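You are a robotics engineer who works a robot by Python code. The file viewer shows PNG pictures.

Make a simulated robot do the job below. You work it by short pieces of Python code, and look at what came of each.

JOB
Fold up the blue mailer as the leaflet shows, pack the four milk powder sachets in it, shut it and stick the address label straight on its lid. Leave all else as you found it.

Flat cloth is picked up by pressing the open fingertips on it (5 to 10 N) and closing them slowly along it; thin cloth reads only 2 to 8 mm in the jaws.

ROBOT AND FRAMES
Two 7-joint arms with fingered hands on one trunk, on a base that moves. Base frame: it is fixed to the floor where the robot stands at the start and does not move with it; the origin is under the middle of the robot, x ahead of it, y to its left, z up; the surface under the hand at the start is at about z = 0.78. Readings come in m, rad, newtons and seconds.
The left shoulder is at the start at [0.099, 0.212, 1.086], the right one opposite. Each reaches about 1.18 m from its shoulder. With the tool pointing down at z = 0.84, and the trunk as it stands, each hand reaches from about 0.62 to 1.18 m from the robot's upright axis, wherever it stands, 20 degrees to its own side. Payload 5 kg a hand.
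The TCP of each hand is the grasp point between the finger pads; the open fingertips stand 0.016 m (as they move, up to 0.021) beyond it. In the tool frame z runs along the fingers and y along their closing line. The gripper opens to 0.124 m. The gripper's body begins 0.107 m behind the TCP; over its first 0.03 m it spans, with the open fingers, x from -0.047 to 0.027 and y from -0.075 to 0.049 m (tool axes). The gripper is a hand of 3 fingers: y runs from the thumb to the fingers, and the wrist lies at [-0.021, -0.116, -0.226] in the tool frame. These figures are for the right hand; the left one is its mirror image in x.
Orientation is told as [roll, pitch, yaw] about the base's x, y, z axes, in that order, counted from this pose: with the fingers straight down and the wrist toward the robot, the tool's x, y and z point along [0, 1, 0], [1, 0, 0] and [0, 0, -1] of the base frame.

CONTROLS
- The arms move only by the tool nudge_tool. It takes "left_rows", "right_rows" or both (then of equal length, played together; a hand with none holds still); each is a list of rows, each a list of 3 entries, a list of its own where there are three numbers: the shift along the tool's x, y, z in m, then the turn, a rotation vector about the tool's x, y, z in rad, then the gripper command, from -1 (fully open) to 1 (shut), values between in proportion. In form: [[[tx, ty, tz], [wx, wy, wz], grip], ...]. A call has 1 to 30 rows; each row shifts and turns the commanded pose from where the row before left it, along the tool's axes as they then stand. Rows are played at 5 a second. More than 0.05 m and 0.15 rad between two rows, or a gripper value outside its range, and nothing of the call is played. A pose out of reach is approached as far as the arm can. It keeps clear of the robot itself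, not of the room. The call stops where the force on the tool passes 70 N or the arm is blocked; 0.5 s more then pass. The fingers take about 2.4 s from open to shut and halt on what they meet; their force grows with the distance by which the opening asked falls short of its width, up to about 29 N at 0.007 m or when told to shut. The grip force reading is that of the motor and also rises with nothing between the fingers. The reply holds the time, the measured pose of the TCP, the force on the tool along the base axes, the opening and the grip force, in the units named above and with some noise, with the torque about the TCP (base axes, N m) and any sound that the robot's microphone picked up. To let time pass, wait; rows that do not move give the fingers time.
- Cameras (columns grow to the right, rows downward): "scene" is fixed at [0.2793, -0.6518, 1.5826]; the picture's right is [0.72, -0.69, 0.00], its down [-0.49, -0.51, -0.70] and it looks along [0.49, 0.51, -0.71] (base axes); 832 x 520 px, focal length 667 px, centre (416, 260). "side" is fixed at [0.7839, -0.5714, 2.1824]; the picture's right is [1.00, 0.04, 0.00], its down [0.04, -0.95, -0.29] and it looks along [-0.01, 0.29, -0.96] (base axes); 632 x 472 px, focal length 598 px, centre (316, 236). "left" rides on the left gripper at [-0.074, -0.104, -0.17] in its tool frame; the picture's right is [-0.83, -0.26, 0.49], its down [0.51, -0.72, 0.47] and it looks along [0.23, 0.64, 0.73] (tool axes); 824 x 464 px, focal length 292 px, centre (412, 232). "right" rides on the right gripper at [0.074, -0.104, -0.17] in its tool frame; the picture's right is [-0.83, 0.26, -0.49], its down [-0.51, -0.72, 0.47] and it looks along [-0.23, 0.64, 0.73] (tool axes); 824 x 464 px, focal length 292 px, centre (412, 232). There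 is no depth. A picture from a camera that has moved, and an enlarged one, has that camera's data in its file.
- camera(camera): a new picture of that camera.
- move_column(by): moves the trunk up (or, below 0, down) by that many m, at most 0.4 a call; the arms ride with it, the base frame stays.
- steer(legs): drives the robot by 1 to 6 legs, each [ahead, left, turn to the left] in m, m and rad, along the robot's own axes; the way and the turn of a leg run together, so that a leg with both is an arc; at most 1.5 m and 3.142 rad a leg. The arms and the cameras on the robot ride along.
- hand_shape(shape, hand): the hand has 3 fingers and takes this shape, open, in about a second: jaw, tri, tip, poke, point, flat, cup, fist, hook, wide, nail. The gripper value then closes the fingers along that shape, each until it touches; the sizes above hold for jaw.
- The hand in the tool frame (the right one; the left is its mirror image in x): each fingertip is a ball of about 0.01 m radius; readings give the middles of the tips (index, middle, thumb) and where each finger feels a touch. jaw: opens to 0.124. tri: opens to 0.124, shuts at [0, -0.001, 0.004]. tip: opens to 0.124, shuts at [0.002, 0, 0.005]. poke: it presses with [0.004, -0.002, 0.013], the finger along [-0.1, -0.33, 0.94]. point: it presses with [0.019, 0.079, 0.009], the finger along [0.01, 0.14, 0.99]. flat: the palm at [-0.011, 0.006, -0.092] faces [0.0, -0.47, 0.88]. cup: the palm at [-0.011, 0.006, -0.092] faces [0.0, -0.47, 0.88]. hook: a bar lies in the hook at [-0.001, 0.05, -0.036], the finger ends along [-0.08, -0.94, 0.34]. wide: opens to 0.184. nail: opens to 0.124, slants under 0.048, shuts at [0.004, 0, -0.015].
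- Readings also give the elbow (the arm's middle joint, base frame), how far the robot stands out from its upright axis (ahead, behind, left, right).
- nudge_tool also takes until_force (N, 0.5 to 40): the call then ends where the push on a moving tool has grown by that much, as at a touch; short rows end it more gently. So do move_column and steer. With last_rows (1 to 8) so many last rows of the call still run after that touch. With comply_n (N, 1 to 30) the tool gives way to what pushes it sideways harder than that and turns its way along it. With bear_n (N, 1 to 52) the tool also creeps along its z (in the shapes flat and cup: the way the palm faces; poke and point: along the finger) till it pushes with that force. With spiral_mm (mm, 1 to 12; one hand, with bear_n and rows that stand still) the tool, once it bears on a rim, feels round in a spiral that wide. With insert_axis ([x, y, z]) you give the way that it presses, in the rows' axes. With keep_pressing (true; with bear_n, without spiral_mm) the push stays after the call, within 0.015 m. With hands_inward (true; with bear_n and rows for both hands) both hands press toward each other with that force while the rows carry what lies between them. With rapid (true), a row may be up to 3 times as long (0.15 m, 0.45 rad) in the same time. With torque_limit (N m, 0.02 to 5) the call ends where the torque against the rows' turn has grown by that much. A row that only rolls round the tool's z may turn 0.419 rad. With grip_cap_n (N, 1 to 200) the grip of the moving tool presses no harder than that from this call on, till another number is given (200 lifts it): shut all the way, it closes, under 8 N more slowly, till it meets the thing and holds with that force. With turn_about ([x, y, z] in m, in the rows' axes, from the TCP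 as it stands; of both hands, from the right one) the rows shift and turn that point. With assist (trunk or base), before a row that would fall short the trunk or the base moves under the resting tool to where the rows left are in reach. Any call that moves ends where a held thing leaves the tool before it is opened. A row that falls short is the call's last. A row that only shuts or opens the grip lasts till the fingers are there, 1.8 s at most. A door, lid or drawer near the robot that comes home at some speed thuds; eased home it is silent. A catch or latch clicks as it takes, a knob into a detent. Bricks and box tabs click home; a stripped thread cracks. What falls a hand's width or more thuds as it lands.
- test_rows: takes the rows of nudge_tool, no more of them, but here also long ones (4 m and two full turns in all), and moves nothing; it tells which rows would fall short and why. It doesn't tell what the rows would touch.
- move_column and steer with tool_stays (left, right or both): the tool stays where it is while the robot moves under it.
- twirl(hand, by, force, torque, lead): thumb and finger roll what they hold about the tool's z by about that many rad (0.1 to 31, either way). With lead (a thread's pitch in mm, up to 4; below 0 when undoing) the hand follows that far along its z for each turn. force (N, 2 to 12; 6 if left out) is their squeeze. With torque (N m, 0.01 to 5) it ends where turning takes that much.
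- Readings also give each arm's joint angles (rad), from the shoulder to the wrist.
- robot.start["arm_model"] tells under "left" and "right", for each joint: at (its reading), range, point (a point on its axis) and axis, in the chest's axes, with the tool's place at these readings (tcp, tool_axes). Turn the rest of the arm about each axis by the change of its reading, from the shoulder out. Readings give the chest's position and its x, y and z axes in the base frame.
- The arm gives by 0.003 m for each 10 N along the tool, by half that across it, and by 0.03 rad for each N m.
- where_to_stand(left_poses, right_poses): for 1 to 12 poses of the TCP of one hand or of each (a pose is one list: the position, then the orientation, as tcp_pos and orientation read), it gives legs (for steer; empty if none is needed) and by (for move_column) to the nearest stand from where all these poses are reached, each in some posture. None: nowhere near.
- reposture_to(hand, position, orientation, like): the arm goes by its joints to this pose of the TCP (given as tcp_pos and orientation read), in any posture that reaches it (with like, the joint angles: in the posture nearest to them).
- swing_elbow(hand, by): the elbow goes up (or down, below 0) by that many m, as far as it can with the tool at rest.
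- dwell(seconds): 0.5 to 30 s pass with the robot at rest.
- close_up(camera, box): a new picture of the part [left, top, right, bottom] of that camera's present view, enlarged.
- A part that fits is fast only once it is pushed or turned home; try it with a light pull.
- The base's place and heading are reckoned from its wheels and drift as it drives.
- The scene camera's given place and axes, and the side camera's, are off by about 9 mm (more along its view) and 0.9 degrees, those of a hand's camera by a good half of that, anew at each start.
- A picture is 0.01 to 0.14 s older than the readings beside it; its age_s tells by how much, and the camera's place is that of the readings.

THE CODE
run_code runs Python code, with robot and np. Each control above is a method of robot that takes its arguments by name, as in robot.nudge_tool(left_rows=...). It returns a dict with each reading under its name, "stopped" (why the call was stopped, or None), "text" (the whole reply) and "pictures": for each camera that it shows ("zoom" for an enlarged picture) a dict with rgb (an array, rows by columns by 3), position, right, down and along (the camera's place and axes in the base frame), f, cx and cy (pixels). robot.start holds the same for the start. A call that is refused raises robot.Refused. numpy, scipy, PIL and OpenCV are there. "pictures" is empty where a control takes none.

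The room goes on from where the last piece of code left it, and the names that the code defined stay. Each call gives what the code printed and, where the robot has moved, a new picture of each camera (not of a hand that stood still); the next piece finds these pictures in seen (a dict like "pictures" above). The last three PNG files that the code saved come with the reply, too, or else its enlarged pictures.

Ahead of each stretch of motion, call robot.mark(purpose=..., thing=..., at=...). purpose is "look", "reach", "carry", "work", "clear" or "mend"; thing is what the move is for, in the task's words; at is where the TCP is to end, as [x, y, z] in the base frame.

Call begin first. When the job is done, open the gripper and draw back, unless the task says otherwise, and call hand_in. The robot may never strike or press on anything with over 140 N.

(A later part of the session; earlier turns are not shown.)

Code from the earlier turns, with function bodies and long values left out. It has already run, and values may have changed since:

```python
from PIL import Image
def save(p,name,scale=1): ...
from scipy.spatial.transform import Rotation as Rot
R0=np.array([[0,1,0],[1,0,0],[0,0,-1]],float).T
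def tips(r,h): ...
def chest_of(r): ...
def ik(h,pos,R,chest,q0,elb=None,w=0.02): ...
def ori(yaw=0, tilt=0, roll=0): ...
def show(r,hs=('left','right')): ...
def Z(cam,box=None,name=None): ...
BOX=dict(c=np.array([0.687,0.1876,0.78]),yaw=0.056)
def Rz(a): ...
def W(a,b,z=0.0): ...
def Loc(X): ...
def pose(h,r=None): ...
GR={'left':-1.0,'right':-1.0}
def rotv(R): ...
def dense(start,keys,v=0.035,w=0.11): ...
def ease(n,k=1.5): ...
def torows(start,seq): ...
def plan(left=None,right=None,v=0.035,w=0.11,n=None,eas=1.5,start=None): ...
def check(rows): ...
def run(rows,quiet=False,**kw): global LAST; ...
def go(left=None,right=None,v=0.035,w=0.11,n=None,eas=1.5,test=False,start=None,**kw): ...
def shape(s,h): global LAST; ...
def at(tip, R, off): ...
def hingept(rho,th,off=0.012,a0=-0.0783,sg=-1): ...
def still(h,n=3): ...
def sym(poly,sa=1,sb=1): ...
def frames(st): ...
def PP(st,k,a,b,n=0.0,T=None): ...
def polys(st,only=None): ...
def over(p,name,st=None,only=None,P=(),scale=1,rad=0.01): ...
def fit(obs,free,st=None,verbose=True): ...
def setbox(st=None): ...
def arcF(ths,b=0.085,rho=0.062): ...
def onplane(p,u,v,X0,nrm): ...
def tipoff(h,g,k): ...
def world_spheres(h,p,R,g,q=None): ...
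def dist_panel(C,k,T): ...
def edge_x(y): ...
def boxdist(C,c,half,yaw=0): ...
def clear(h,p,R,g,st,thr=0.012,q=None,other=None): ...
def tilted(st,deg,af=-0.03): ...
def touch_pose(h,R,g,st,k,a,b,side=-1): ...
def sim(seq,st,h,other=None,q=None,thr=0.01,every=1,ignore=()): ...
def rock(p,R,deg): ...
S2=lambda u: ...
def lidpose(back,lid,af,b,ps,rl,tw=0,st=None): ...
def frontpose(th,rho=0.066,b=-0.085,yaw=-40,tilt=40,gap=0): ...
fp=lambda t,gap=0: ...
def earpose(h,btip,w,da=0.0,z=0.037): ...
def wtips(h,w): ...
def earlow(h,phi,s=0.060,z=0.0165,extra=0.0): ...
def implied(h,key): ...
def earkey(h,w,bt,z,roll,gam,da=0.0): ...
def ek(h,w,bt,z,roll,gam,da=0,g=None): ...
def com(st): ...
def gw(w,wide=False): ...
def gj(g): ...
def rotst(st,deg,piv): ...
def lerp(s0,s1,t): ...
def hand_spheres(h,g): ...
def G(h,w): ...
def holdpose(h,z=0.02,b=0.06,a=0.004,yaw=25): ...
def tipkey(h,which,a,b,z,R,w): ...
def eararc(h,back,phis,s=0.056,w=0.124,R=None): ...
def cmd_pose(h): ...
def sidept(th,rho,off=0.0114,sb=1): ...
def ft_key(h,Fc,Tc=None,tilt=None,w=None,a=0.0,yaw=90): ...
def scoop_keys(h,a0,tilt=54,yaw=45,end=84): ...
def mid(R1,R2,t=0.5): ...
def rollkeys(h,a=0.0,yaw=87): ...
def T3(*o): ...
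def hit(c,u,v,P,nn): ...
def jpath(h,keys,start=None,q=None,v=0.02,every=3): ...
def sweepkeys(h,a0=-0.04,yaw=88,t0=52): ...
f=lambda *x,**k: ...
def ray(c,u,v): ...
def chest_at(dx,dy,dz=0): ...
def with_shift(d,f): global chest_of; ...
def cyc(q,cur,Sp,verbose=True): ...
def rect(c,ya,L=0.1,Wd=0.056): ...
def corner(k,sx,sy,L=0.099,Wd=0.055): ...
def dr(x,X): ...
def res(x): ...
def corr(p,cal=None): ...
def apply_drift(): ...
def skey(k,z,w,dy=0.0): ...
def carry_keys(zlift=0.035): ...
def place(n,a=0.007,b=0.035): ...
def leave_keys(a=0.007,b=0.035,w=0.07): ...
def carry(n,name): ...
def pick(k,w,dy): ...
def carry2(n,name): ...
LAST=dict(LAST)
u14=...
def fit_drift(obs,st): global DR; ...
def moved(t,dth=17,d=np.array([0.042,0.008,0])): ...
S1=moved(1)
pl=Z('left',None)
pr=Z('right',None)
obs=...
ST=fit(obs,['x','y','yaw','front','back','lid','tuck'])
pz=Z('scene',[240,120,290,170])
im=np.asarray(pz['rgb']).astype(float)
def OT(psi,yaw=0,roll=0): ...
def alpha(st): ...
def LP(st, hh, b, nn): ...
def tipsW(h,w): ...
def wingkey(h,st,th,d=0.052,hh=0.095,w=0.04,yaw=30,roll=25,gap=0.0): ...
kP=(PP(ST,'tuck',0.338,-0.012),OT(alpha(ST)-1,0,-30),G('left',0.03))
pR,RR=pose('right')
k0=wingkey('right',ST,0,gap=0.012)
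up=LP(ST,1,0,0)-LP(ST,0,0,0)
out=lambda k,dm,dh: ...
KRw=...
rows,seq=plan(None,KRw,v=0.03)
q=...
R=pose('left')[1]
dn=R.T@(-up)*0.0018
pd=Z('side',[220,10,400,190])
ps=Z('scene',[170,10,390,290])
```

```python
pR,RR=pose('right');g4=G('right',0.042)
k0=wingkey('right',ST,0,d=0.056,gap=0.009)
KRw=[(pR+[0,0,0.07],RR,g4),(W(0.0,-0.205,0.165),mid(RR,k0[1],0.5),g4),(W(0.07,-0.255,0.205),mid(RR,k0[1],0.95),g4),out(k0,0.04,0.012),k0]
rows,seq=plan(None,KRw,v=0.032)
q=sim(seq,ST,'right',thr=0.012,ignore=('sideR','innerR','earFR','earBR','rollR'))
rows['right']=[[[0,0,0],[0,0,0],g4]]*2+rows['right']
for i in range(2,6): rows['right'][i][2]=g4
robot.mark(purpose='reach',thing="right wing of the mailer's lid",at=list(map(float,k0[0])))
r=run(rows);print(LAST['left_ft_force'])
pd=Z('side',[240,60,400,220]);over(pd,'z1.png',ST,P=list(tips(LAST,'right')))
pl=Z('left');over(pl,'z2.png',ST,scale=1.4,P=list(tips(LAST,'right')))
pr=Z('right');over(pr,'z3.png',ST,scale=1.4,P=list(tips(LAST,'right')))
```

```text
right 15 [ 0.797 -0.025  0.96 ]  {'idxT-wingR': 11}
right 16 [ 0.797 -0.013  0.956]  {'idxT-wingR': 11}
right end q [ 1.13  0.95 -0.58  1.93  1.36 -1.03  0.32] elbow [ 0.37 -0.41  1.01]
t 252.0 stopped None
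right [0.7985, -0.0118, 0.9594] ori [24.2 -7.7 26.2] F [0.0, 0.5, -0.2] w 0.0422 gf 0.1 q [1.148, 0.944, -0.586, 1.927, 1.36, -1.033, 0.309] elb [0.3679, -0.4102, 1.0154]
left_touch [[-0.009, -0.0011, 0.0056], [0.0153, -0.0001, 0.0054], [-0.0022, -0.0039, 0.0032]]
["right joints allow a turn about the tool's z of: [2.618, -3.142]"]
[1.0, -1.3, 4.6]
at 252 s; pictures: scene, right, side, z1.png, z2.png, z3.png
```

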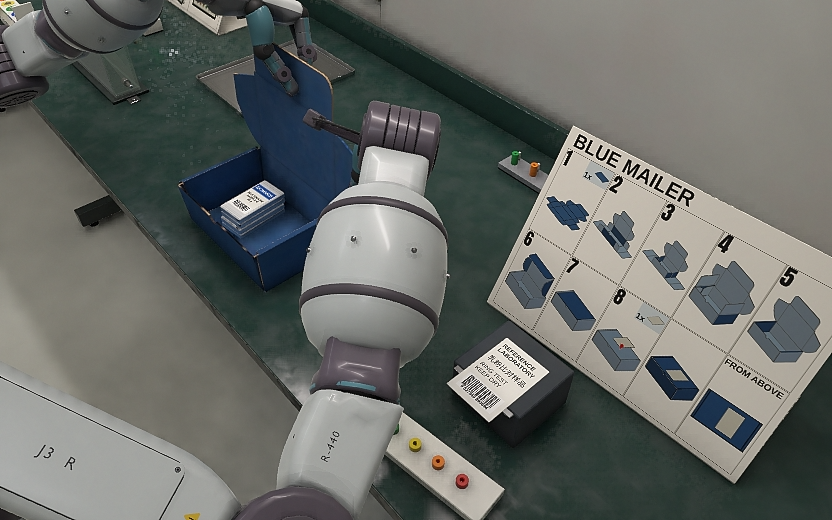

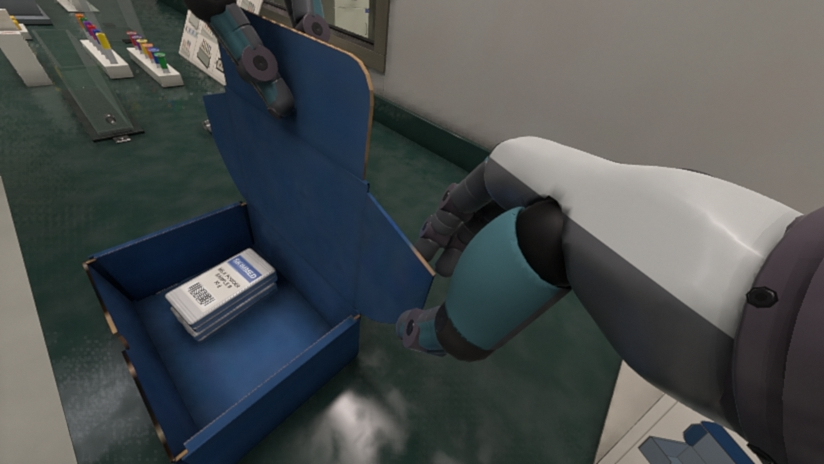

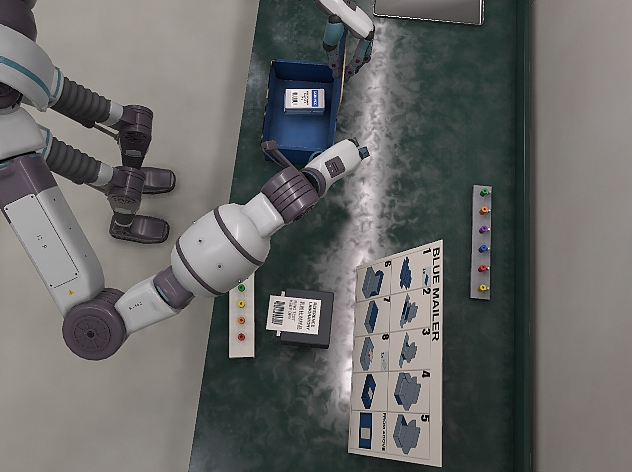

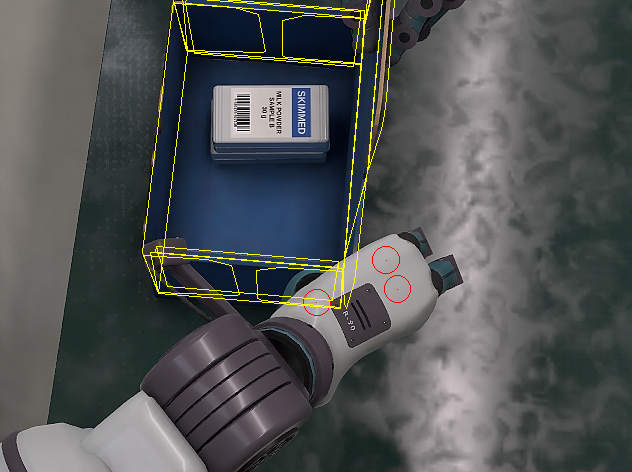

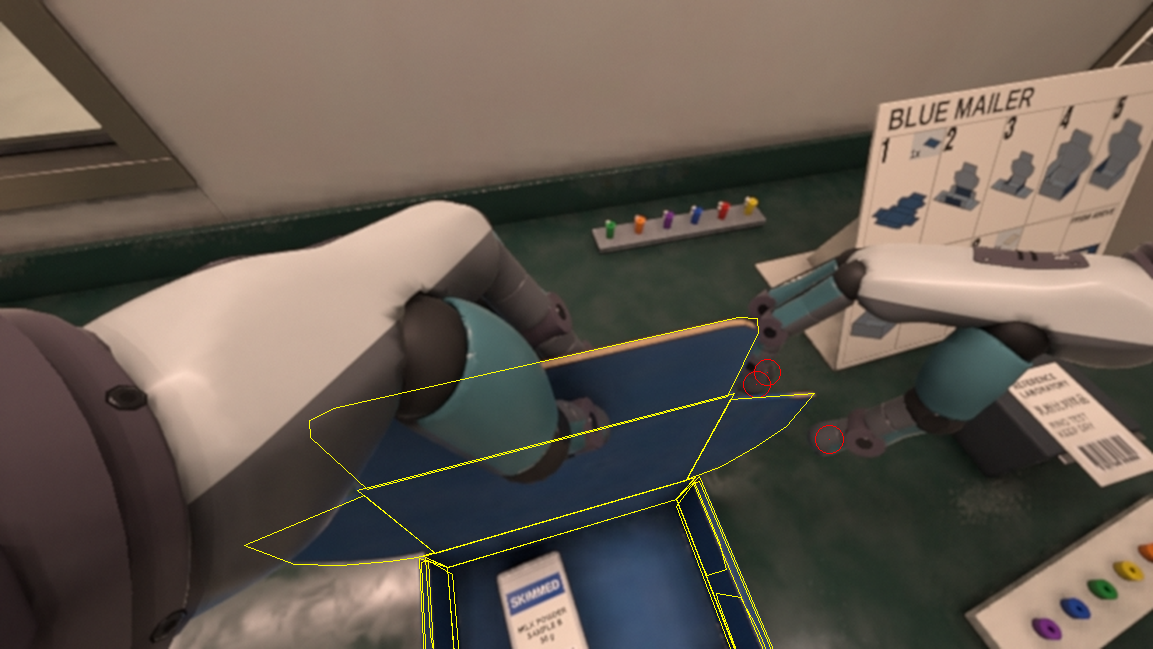

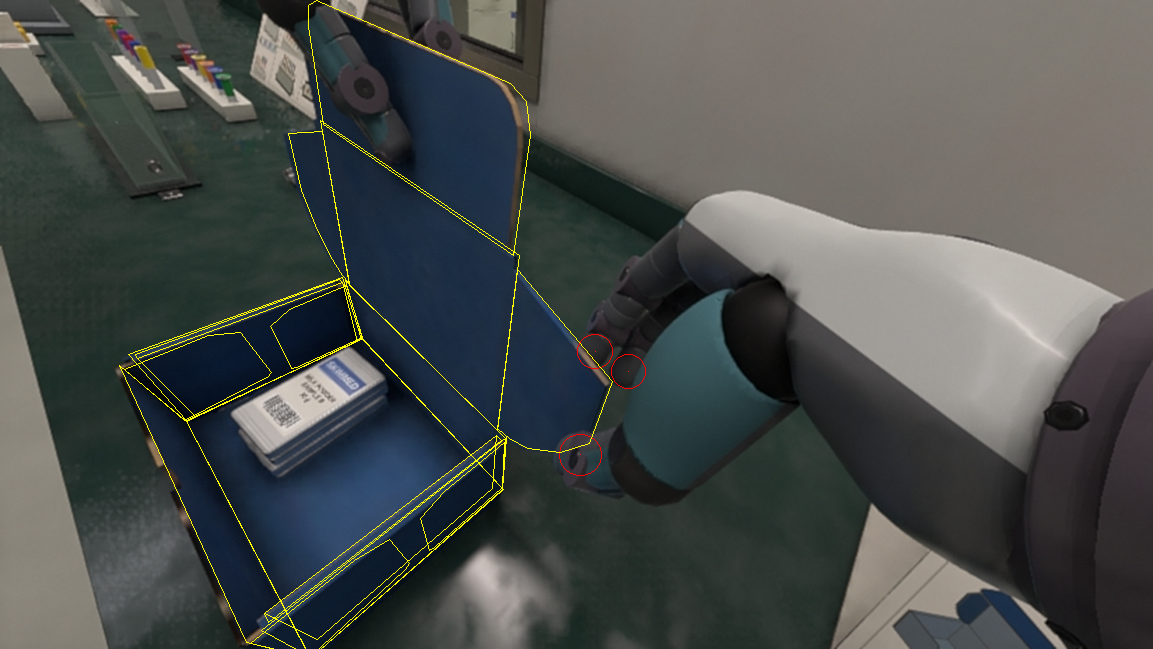

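```python
KF=[wingkey('right',ST,th,d=d,w=0.042) for th,d in[(0,0.057),(20,0.057),(40,0.056),(60,0.054),(75,0.052),(88,0.05)]]
robot.mark(purpose='work',thing="right wing of the mailer's lid (fold it)",at=list(map(float,KF[-1][0])))
r=go(None,KF,v=0.011);print(LAST['left_ft_force'])
s=dict(ST,wingR=88)
pd=Z('side',[240,20,400,180]);over(pd,'z1.png',s,P=list(tips(LAST,'right')))
pl=Z('left');over(pl,'z2.png',s,scale=1.4,P=list(tips(LAST,'right')))
pr=Z('right');over(pr,'z3.png',s,scale=1.4,P=list(tips(LAST,'right')))
```

```text
t 254.7 stopped None
right [0.7203, 0.0216, 0.9619] ori [24.5 -7.4 25.5] F [0.4, -3.3, -0.8] w 0.0428 gf 0.1 q [1.049, 1.014, -0.562, 2.152, 1.26, -1.005, 0.504] elb [0.3343, -0.4348, 1.0197]
left_touch [[-0.0084, -0.0015, 0.0033], [0.0146, 0.0043, 0.0032], [-0.0018, -0.0049, 0.005]]
right_touch [[0.0144, 0.0261, 0.0046], None, None]
["right joints allow a turn about the tool's z of: [2.269, -3.491]"]
[-1.8, 2.3, 0.2]
at 255 s; pictures: scene, right, side, z1.png, z2.png, z3.png
```

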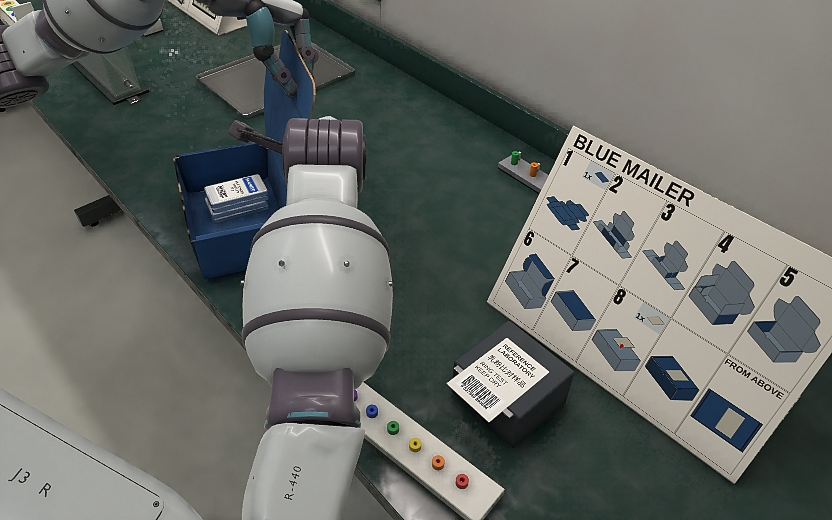

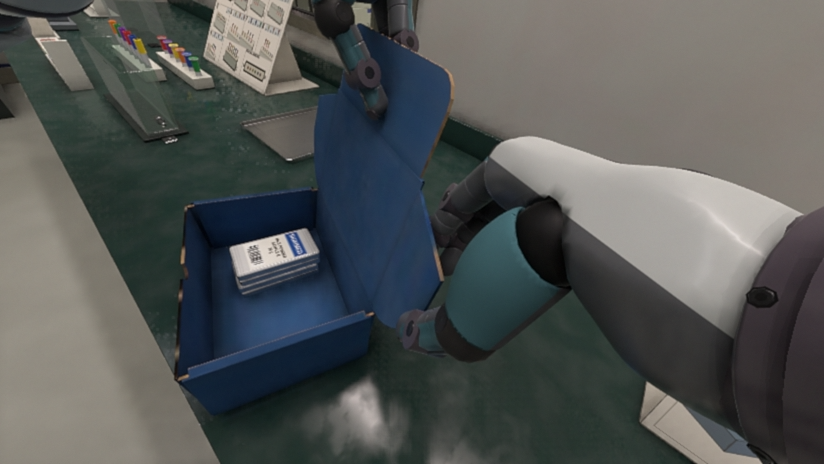

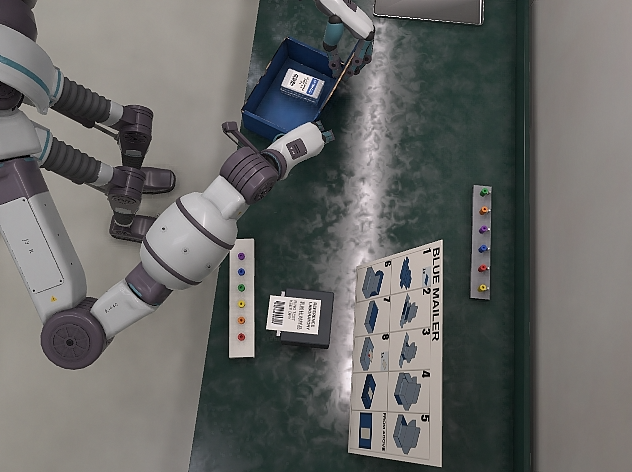

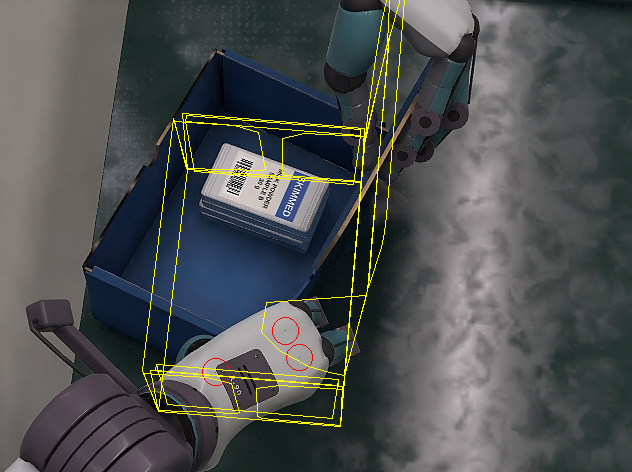

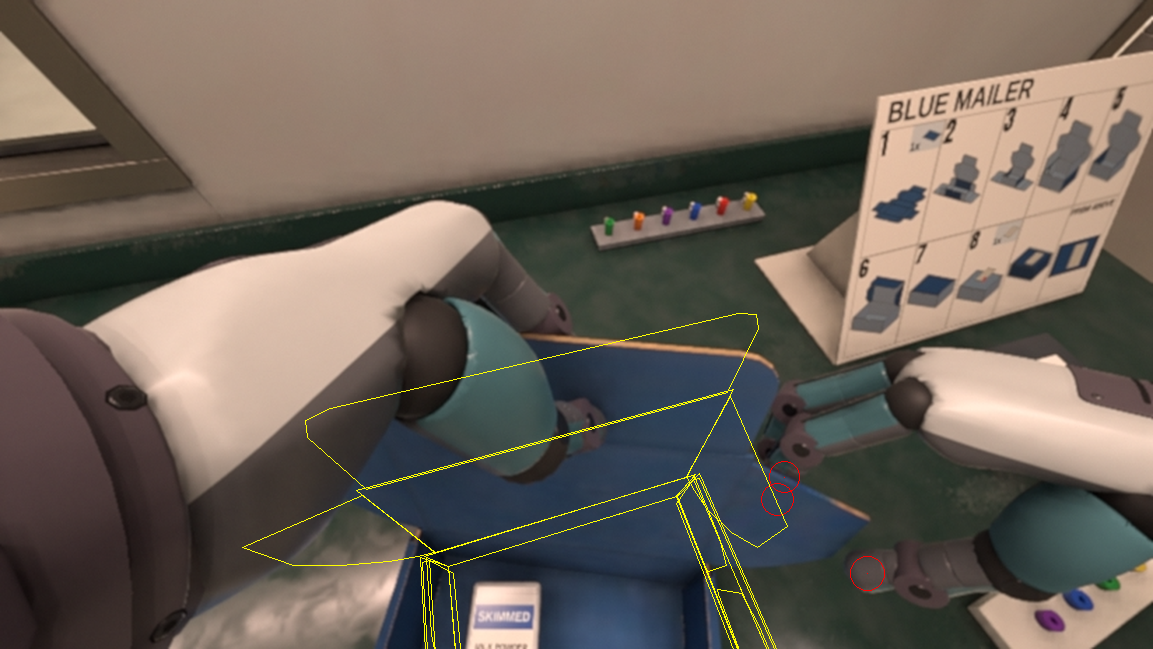

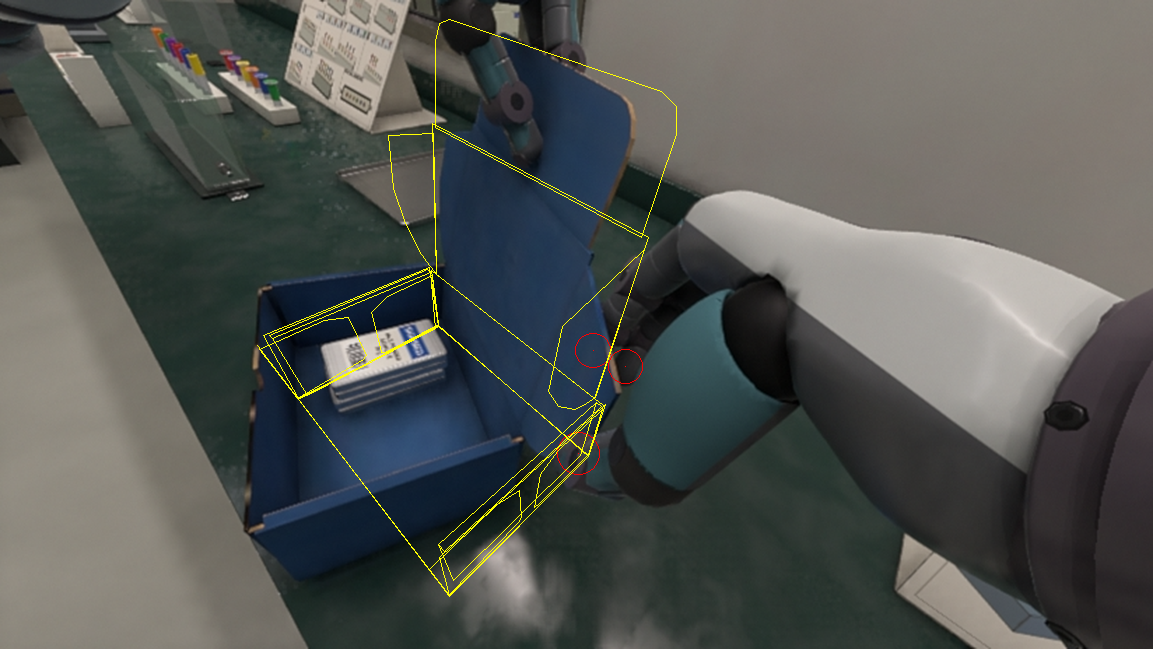

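```python
show(LAST);print(LAST['left_fingertips'],LAST['left_wrist_torque'],LAST['right_wrist_torque'])
pd=Z('side',[225,10,395,180],'z1.png');ps=Z('scene',[160,10,400,290],'z2.png');save(pr,'z3.png',1.4)
```

```text
t 254.7 stopped None
left [0.8071, 0.1548, 1.036] ori [-29.9   6.1  -1.8] F [-1.8, 2.3, 0.2] w 0.0001 gf 29.3 q [1.417, 0.518, -0.745, 1.97, 0.906, -1.491, 1.182] elb [0.5127, 0.6025, 0.9979]
right [0.7203, 0.0216, 0.9619] ori [24.5 -7.4 25.5] F [0.4, -3.3, -0.8] w 0.0428 gf 0.1 q [1.049, 1.014, -0.562, 2.152, 1.26, -1.005, 0.504] elb [0.3343, -0.4348, 1.0197]
left_mean force [0.7, -1.89, 5.42]
right_mean force [0.01, -1.02, 0.0]
right_touch [[0.0144, 0.0261, 0.0046], None, None]
left_touch [[-0.0084, -0.0015, 0.0033], [0.0146, 0.0043, 0.0032], [-0.0018, -0.0049, 0.005]]
[[-0.0104, 0.0033, 0.0045], [0.0139, 0.0098, 0.0068], [0.0004, -0.0107, 0.0029]] [0.15, 0.0, -0.34] [0.04, 0.08, -0.1]
at 255 s; pictures: z1.png, z2.png, z3.png
```

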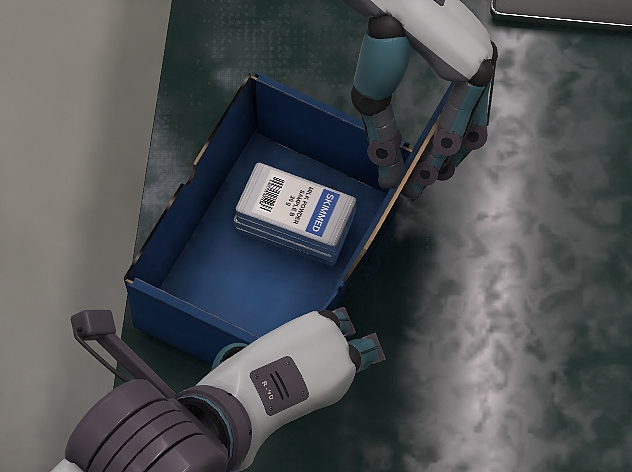

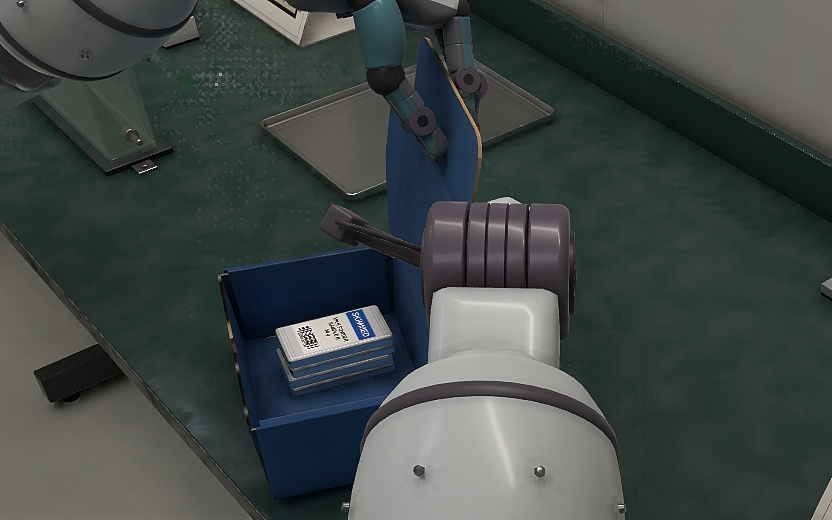

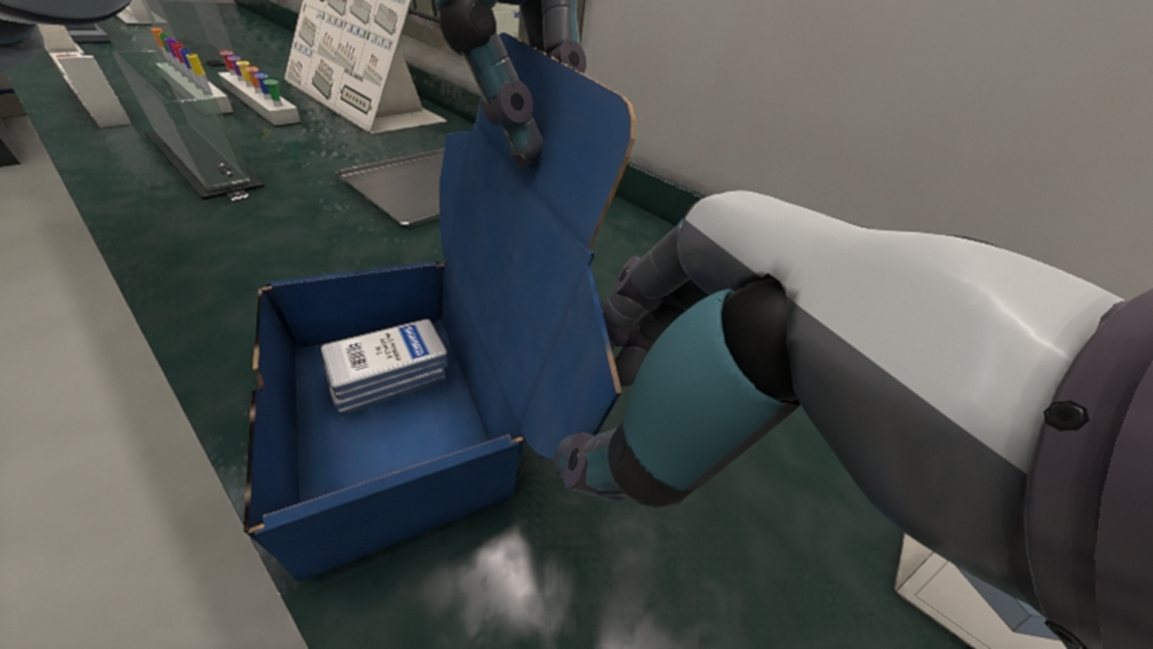

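```python
ST_before=dict(ST)
ST.update(x=0.70,y=0.2,yaw=-25,wingR=25,lid=-12)
obs=[(pd,253,75,'front',(-0.158,0.118,0)),(pd,125,279,'front',(-0.158,-0.118,0)),(ps,219,274,'front',(-0.158,0.118,0)),(ps,250,429,'front',(-0.158,-0.118,0)),(ps,273,499,'base',(-0.0795,-0.1195,-0.001)),
(pr,259*u14,290*u14,'front',(-0.158,0.118,0)),(pr,246*u14,530*u14,'front',(-0.158,-0.118,0)),(pr,298*u14,580*u14,'base',(-0.0795,-0.1195,-0.001)),(pr,523*u14,440*u14,'back',(0.159,-0.118,0)),(pr,443*u14,262*u14,'back',(0.159,0.118,0)),
(pr,447*u14,133*u14,'wingL',(0.2756,0.1815,0)),(pr,619*u14,393*u14,'wingR',(0.2756,-0.1815,0)),(pr,590*u14,249*u14,'lid',(0.306,-0.107,0)),(pr,633*u14,112*u14,'tuck',(0.378,-0.1,0)),(ps,426,38,'tuck',(0.378,0.1,0)),(pl,869*u14,518*u14,'wingR',(0.2756,-0.1815,0))]
ST=fit(obs,['x','y','z','roll','pitch','yaw','front','back','lid','tuck','wingR']);setbox()
over(pr,'z1.png',ST,scale=1.4,P=list(tips(LAST,'right')));over(pl,'z2.png',ST,scale=1.4)
print(np.round([Loc(t) for t in tips(LAST,'left')],4),np.round([Loc(t) for t in tips(LAST,'right')],4))
Rw,tw=frames(ST)['wingR'];print(np.round([(Rw.T@(t-tw)) for t in tips(LAST,'right')],4))
```

```text
{'x': 0.6894, 'y': 0.2111, 'z': 0.7867, 'roll': -1.4, 'pitch': 1.6, 'yaw': -23.2, 'front': 86.5, 'back': 87.8, 'lid': -11.5, 'tuck': -1.1, 'wingR': 7.5}
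res mm [3.4 0.2 1.3 0.4 0.2 3.1 0.3 0.9 3.8 0.1 0.8 2.6 2.  2.6 2.  1.2]
[[ 0.1376 -0.0148  0.2569]
 [ 0.135   0.0056  0.2422]
 [ 0.1206 -0.0105  0.2544]] [[ 0.1155 -0.1344  0.1851]
 [ 0.1329 -0.1456  0.1762]
 [ 0.0818 -0.1844  0.1753]]
[[ 0.2606 -0.1379 -0.0092]
 [ 0.2563 -0.1463 -0.0296]
 [ 0.2411 -0.1911  0.0138]]
at 255 s; pictures: z1.png, z2.png
```

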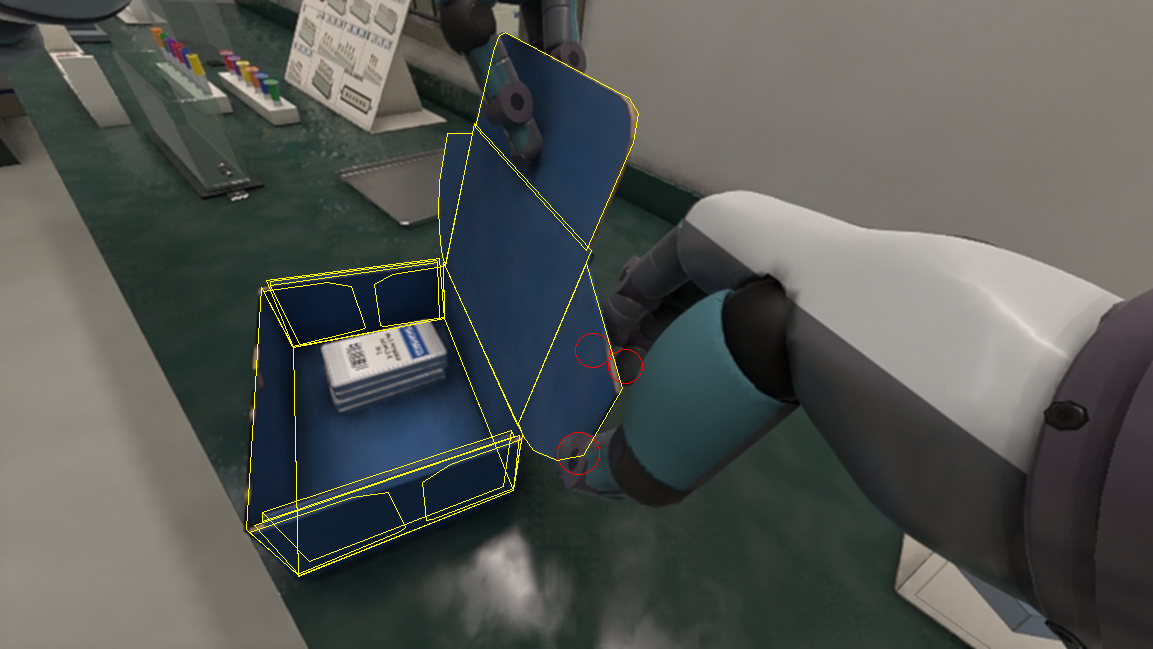

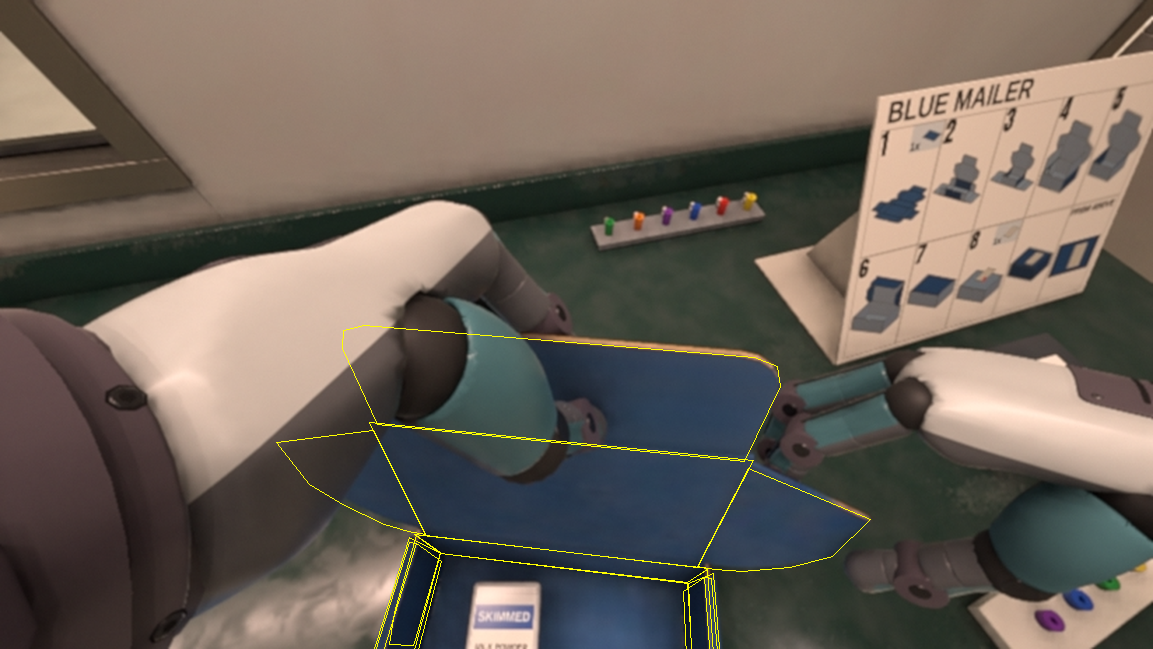

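```python
def blend(s0,s1,t): return {k:s0[k]*(1-t)+s1[k]*t for k in s0}
def wingpinch(h,st,th,psi=None,d=0.056,hh=0.098,w=0.003,roll=60):
    """pinch on the wing at angle th; the hand is turned by psi about the crease"""
    sb=1 if h=='left' else -1;psi=th if psi is None else psi
    Rl=frames(st)['lid'][0]
    B=np.array([-Rl[:,2],Rl[:,1],Rl[:,0]]).T   # lid frame as (back, left, up)
    R=B@Rz(np.radians(sb*psi))@Rot.from_euler('x',-sb*roll,degrees=True).as_matrix()@R0
    t=np.radians(th);C=LP(st,hh,sb*(0.109+d*np.cos(t)),d*np.sin(t))
    return C-R@np.array([0,0,0.004]),R,G(h,w) if w>0.004 else 1.0
print(np.round(R0,2))
Sh=blend(ST,ST_before,0.5);Sh['wingR']=0
kS=wingpinch('right',Sh,0,w=0.075)
pR,RR=pose('right')
KM=[(pR*0.55+kS[0]*0.45+[0,-0.008,0],mid(RR,kS[1],0.4),G('right',0.075)),kS]
rows,seq=plan(None,KM,v=0.012,w=0.09)
print(len(rows['right']),np.round(kS[0],3))
print('box stays');q=sim(seq,ST,'right',thr=0.008)
print('box swings back');q=sim(seq,lambda t:blend(ST,ST_before,t),'right',thr=0.008)
for th,psi in[(0,8),(30,36),(60,55),(88,72)]:
    k=wingpinch('right',ST_before,th,psi);s=dict(ST_before,wingR=th);q,e,er,P=ik('right',k[0],k[1],chest_of(LAST),q)
    print(th,np.round(k[0],3),np.round(q,2),np.round(P[3],2),round(e,4),clear('right',*k,s,0.03,q,world_spheres('left',*pose('left'),1.0,LAST['left_joint angles'])))
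```

```text
[[ 0.  1.  0.]
 [ 1.  0.  0.]
 [ 0.  0. -1.]]
13 [0.763 0.006 0.964]
box stays
right 0 [0.722 0.02  0.962]  {'idxT-wingR': 2, 'idx-wingR': 4, 'thbT-wingR': 6}
right 5 [0.742 0.006 0.963]  {'thbT-wingR': 6}
right 6 [0.745 0.006 0.963]  {'thbT-wingR': 2}
right 7 [0.749 0.006 0.963]  {'thbT-wingR': -1}
right 8 [0.752 0.006 0.964]  {'thbT-wingR': -5, 'thb-wingR': 6}
right 9 [0.756 0.006 0.964]  {'thbT-wingR': -7, 'thb-wingR': 3}
right 10 [0.759 0.006 0.964]  {'thbT-wingR': -9, 'thb-wingR': 0}
right 11 [0.761 0.006 0.964]  {'thbT-wingR': -11, 'thb-wingR': -2}
right 12 [0.763 0.006 0.964]  {'thbT-wingR': -11, 'thb-wingR': -3}
right end q [ 0.76  0.95 -0.34  2.14  1.07 -0.84  1.36] elbow [ 0.28 -0.42  0.96]
box swings back
right 0 [0.722 0.02  0.962]  {'idxT-wingR': 2, 'idx-wingR': 4, 'thbT-wingR': 6}
right 1 [0.726 0.016 0.962]  {'idxT-wingR': 5, 'idx-wingR': 7}
right 11 [0.761 0.006 0.964]  {'idx-wingR': 4, 'midT-wingR': 4, 'idxT-wingR': 7}
right 12 [0.763 0.006 0.964]  {'midT-wingR': -2, 'idx-wingR': -1, 'idxT-wingR': 2}
right end q [ 0.76  0.95 -0.34  2.14  1.07 -0.84  1.36] elbow [ 0.28 -0.42  0.96]
0 [ 0.796 -0.004  0.962] [ 0.82  0.93 -0.37  2.04  1.15 -0.77  1.17] [ 0.29 -0.41  0.96] 0.0 {'midT-wingR': -2, 'thbT-wingR': -1, 'idxT-wingR': -1, 'thb-wingR': 8, 'idx-wingR': 9, 'mid-wingR': 16}
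30 [0.767 0.005 0.964] [ 0.63  0.63 -0.21  2.33  0.35 -1.19  1.7 ] [ 0.25 -0.31  0.85] 0.0 {'midT-wingR': -2, 'idxT-wingR': -1, 'thbT-wingR': 0, 'thb-wingR': 7, 'idx-wingR': 9, 'mid-wingR': 16}
60 [0.746 0.027 0.966] [ 0.65  0.42 -0.36  2.42 -0.15 -1.52  1.86] [ 0.27 -0.22  0.8 ] 0.0 {'idxT-wingR': -2, 'midT-wingR': -1, 'thbT-wingR': 0, 'thb-wingR': 4, 'idx-wingR': 11, 'mid-wingR': 19}
88 [0.739 0.054 0.967] [ 0.72  0.24 -0.55  2.37 -0.58 -1.77  1.94] [ 0.3  -0.13  0.78] 0.0 {'idxT-wingR': -3, 'thbT-wingR': -1, 'midT-wingR': 0, 'thb-wingR': 1, 'idx-wingR': 12, 'mid-wingR': 22}
at 255 s; pictures: none, as the robot has not moved
```

```python
robot.mark(purpose='mend',thing="right wing of the mailer's lid (take it in a pinch)",at=list(map(float,kS[0])))
r=run(rows);print(LAST['left_ft_force'],LAST['left_wrist_torque'],LAST['left_fingertips'])
pd=Z('side',[225,10,395,180],'z1.png');ps=Z('scene',[160,10,400,290],'z2.png');pr=Z('right');save(pr,'z3.png',1.4);pl=Z('left')
```

```text
t 257.7 stopped None
right [0.7625, 0.0074, 0.9657] ori [ 59.2  10.  -12.1] F [-0.1, -0.3, 1.0] w 0.0761 gf 0.1 q [0.775, 0.96, -0.356, 2.135, 1.079, -0.826, 1.36] elb [0.276, -0.4245, 0.9727]
left_touch [[-0.0093, -0.0015, 0.0029], [0.019, 0.0009, 0.0032], [-0.0011, -0.0039, 0.0045]]
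["right joints allow a turn about the tool's z of: [1.92, -0.524]"]
[-0.8, 1.1, -0.2] [0.0, -0.02, -0.09] [[-0.0104, 0.0033, 0.0045], [0.0178, 0.0075, 0.0042], [-0.001, -0.0103, 0.003]]
at 258 s; pictures: scene, right, side, z1.png, z2.png, z3.png
```

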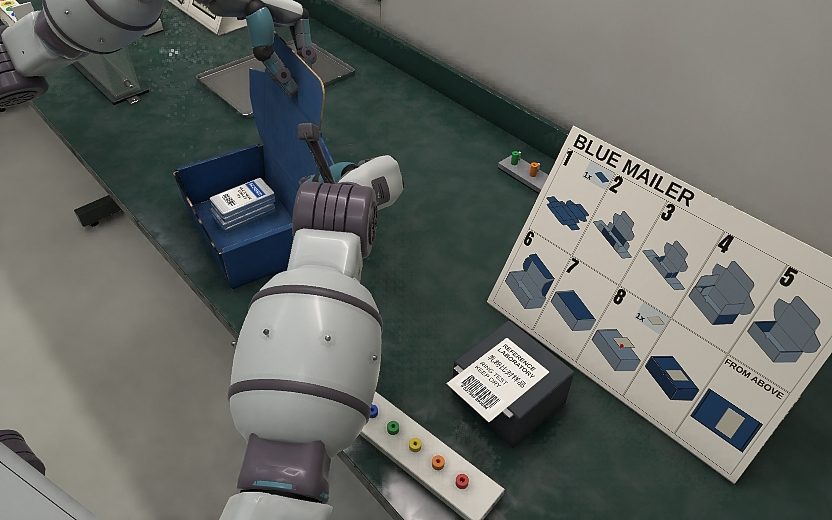

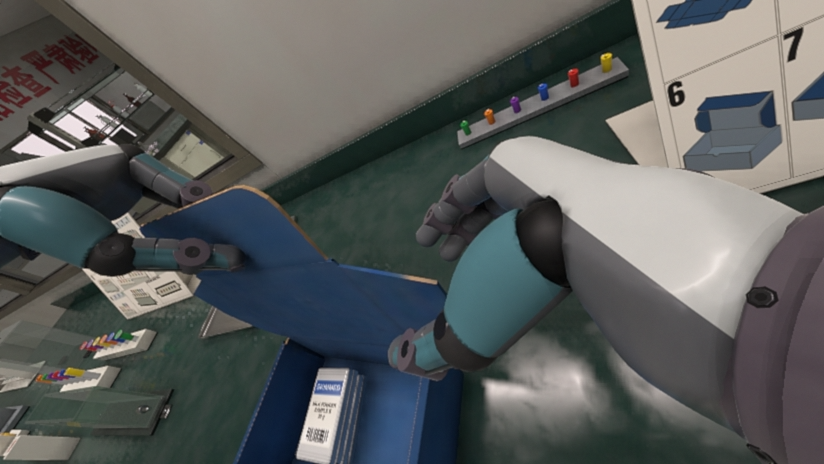

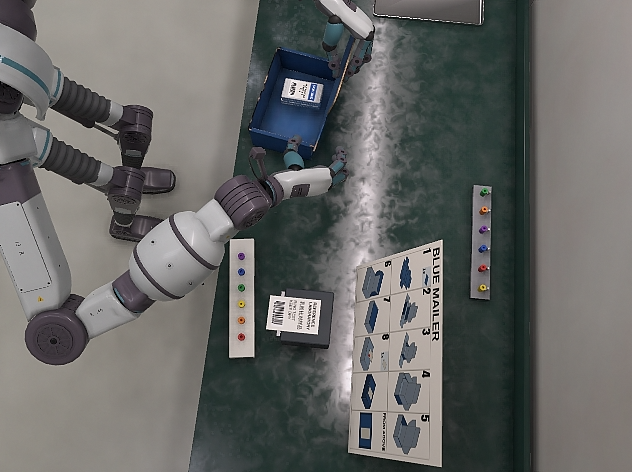

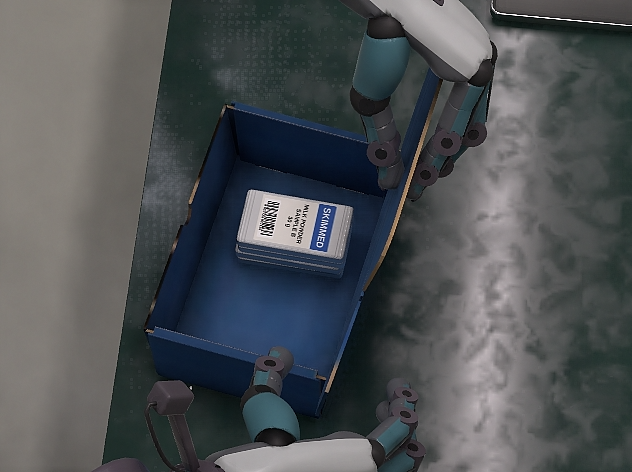

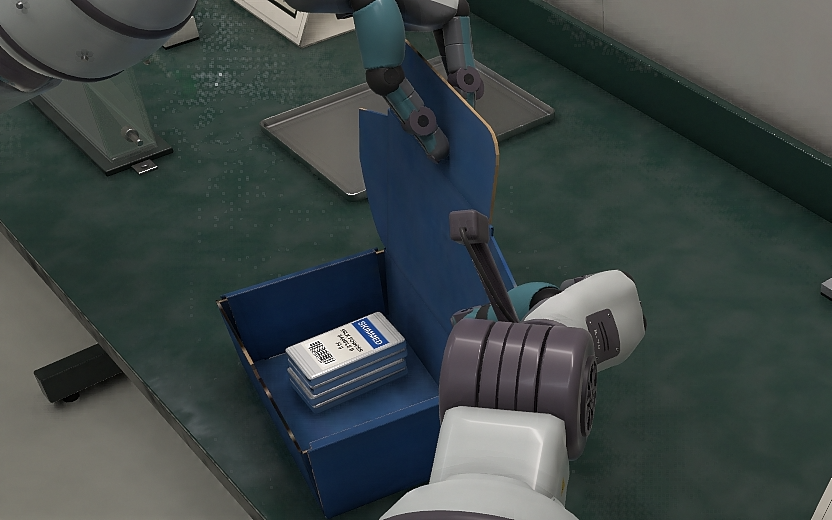

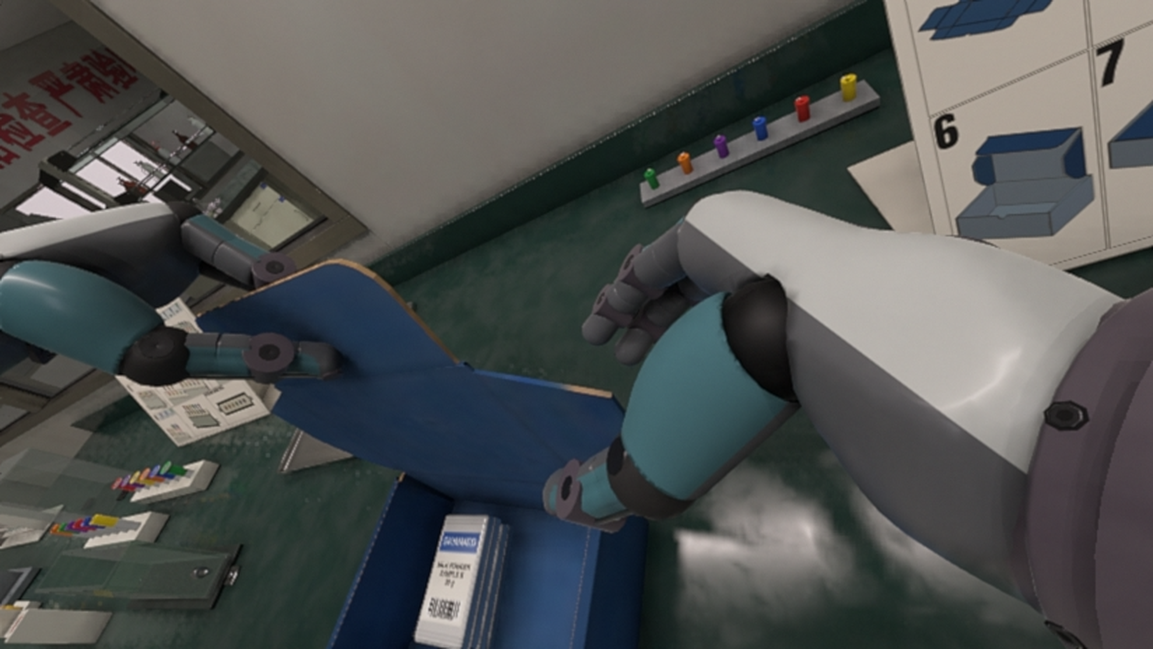

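```python
ST=Sh
obs=[(pd,227,105,'front',(-0.158,0.118,0)),(pd,146,329,'front',(-0.158,-0.118,0)),(pd,328,392,'wingR',(0.2756,-0.1815,0)),(pd,362,294,'lid',(0.306,-0.107,0)),(ps,218,300,'front',(-0.158,0.118,0)),(ps,303,453,'front',(-0.158,-0.118,0)),(ps,326,517,'base',(-0.0795,-0.1195,-0.001)),
(ps,360,109,'wingL',(0.2756,0.1815,0)),(ps,385,251,'back',(0.159,0.118,0)),(ps,491,229,'lid',(0.306,-0.107,0)),(pr,611*u14,395*u14,'wingR',(0.2756,-0.1815,0)),(pr,461*u14,363*u14,'lid',(0.306,-0.107,0)),(pr,403*u14,475*u14,'back',(0.159,0.118,0)),(pr,352*u14,263*u14,'tuck',(0.378,-0.1,0)),(pd,157,374,'base',(-0.0795,-0.1195,-0.001)),(pd,319,416,'base',(0.0795,-0.1195,-0.001))]
ST=fit(obs,['x','y','z','roll','pitch','yaw','front','back','lid','tuck','wingR']);setbox()
over(pr,'z1.png',ST,scale=1.4,P=list(tips(LAST,'right')));over(pd,'z2.png',ST,P=list(tips(LAST,'left')))
Rw,tw=frames(ST)['wingR'];print(np.round([(Rw.T@(t-tw)) for t in tips(LAST,'right')],4))
Rw,tw=frames(ST)['tuck'];print(np.round([(Rw.T@(t-tw)) for t in tips(LAST,'left')],4))
```

```text
{'x': 0.6968, 'y': 0.189, 'z': 0.7825, 'roll': -0.4, 'pitch': 0.2, 'yaw': -12.9, 'front': 87.2, 'back': 87.9, 'lid': -8.1, 'tuck': -0.0, 'wingR': 1.2}
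res mm [0.5 0.6 1.2 0.5 1.2 1.8 1.4 1.5 2.7 0.5 1.4 2.2 3.1 0.3 1.5 3.7]
[[ 0.2674 -0.1535 -0.0522]
 [ 0.2469 -0.1654 -0.0513]
 [ 0.2599 -0.1621  0.0426]]
[[ 0.338  -0.0216 -0.0079]
 [ 0.3238  0.0031 -0.0083]
 [ 0.3334 -0.0156  0.0068]]
at 258 s; pictures: z1.png, z2.png
```

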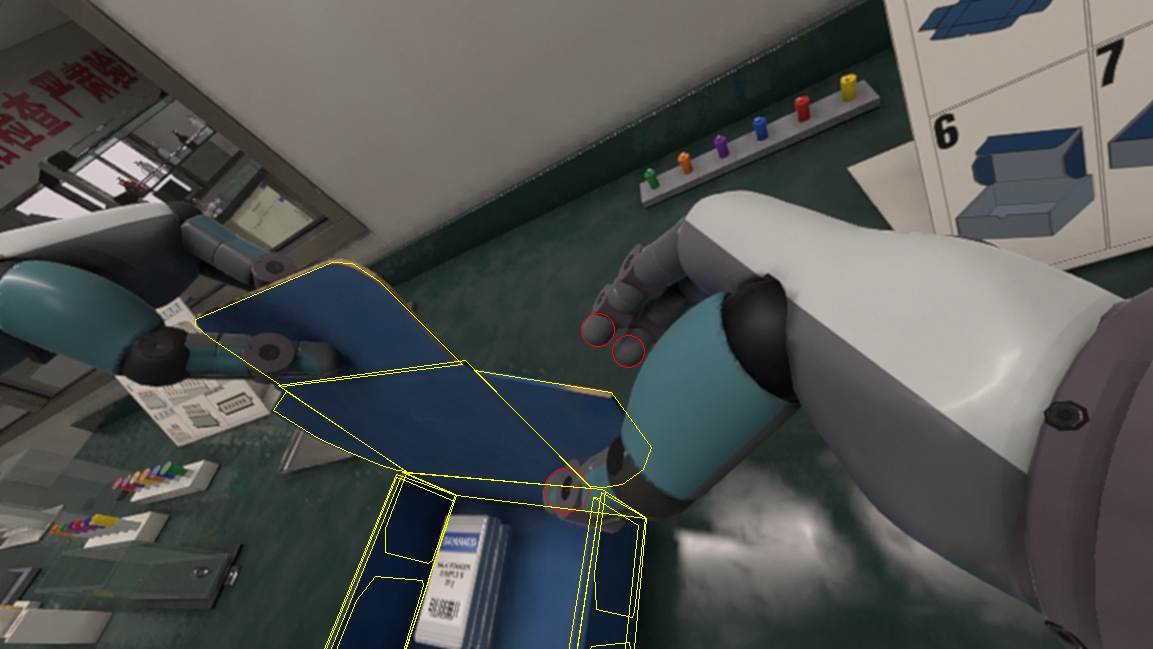

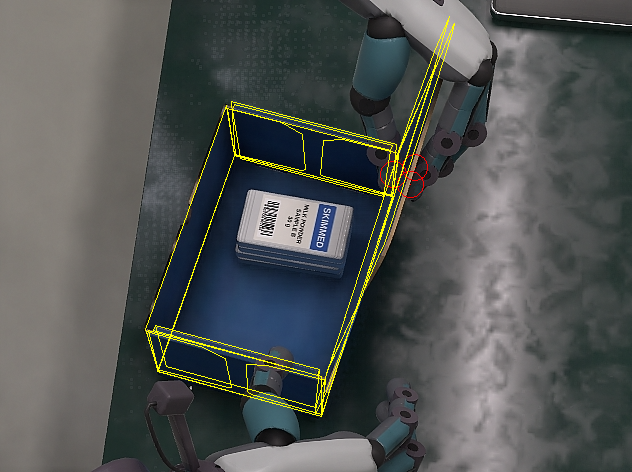

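```python
def turned(st,piv,dth):
    s=dict(st);c=Rz(np.radians(dth))@(np.array([st['x'],st['y'],0])-[piv[0],piv[1],0])+[piv[0],piv[1],0];s.update(x=c[0],y=c[1],yaw=st['yaw']+dth);return s
ST.update(z=0.7815,roll=0,pitch=0)
pivL=pose('left')[0]
kW=wingpinch('right',ST,1,1,d=0.056)
prof=[(10,20,4),(25,33,8),(45,48,10),(66,62,10.5),(87,73,10.5)]
SS=[dict(turned(ST,pivL,dy),wingR=th) for th,psi,dy in prof]
KF=[wingpinch('right',s,th,psi,d=0.056) for s,(th,psi,dy) in zip(SS,prof)]
rows,seq=plan(None,KF,v=0.008,w=0.07,start={'right':kW})
print(len(rows['right']),[np.round(k[0],3) for k in [kW]+KF])
q=np.array(LAST['right_joint angles'])
for s,k in zip(SS,KF):
    q,e,er,P=ik('right',k[0],k[1],chest_of(LAST),q)
    print(np.round(q,2),np.round(P[3],2),round(e,4),{a:b for a,b in clear('right',*k,s,0.04,q,world_spheres('left',*pose('left'),1.0,LAST['left_joint angles'])).items() if 'wingR' not in a})
print(robot.test_rows(right_rows=torows((*pose('right'),GR['right']),[kW]+KF))['text'])
```

```text
17 [array([0.755, 0.003, 0.961]), array([0.756, 0.002, 0.962]), array([0.753, 0.005, 0.965]), array([0.742, 0.016, 0.968]), array([0.732, 0.033, 0.97 ]), array([0.728, 0.054, 0.971])]
[ 0.67  0.83 -0.26  2.29  0.63 -1.07  1.72] [ 0.26 -0.39  0.92] 0.0 {}
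[ 0.69  0.75 -0.29  2.35  0.42 -1.25  1.84] [ 0.27 -0.36  0.89] 0.0 {}
[ 0.73  0.62 -0.39  2.42  0.12 -1.53  1.97] [ 0.29 -0.31  0.86] 0.0 {}
[ 0.8   0.48 -0.54  2.43 -0.19 -1.8   2.04] [ 0.32 -0.24  0.83] 0.0 {'idxT-lid': 40}
[ 0.85  0.34 -0.65  2.38 -0.46 -1.99  2.04] [ 0.35 -0.18  0.81] 0.0 {'idxT-lid': 38}
every row is in reach
right fingertips at the last pose, as now bent (base frame): [[0.749, 0.009, 0.97], [0.733, 0.007, 0.952], [0.719, 0.1, 0.969]]
at 258 s; pictures: scene, side
```

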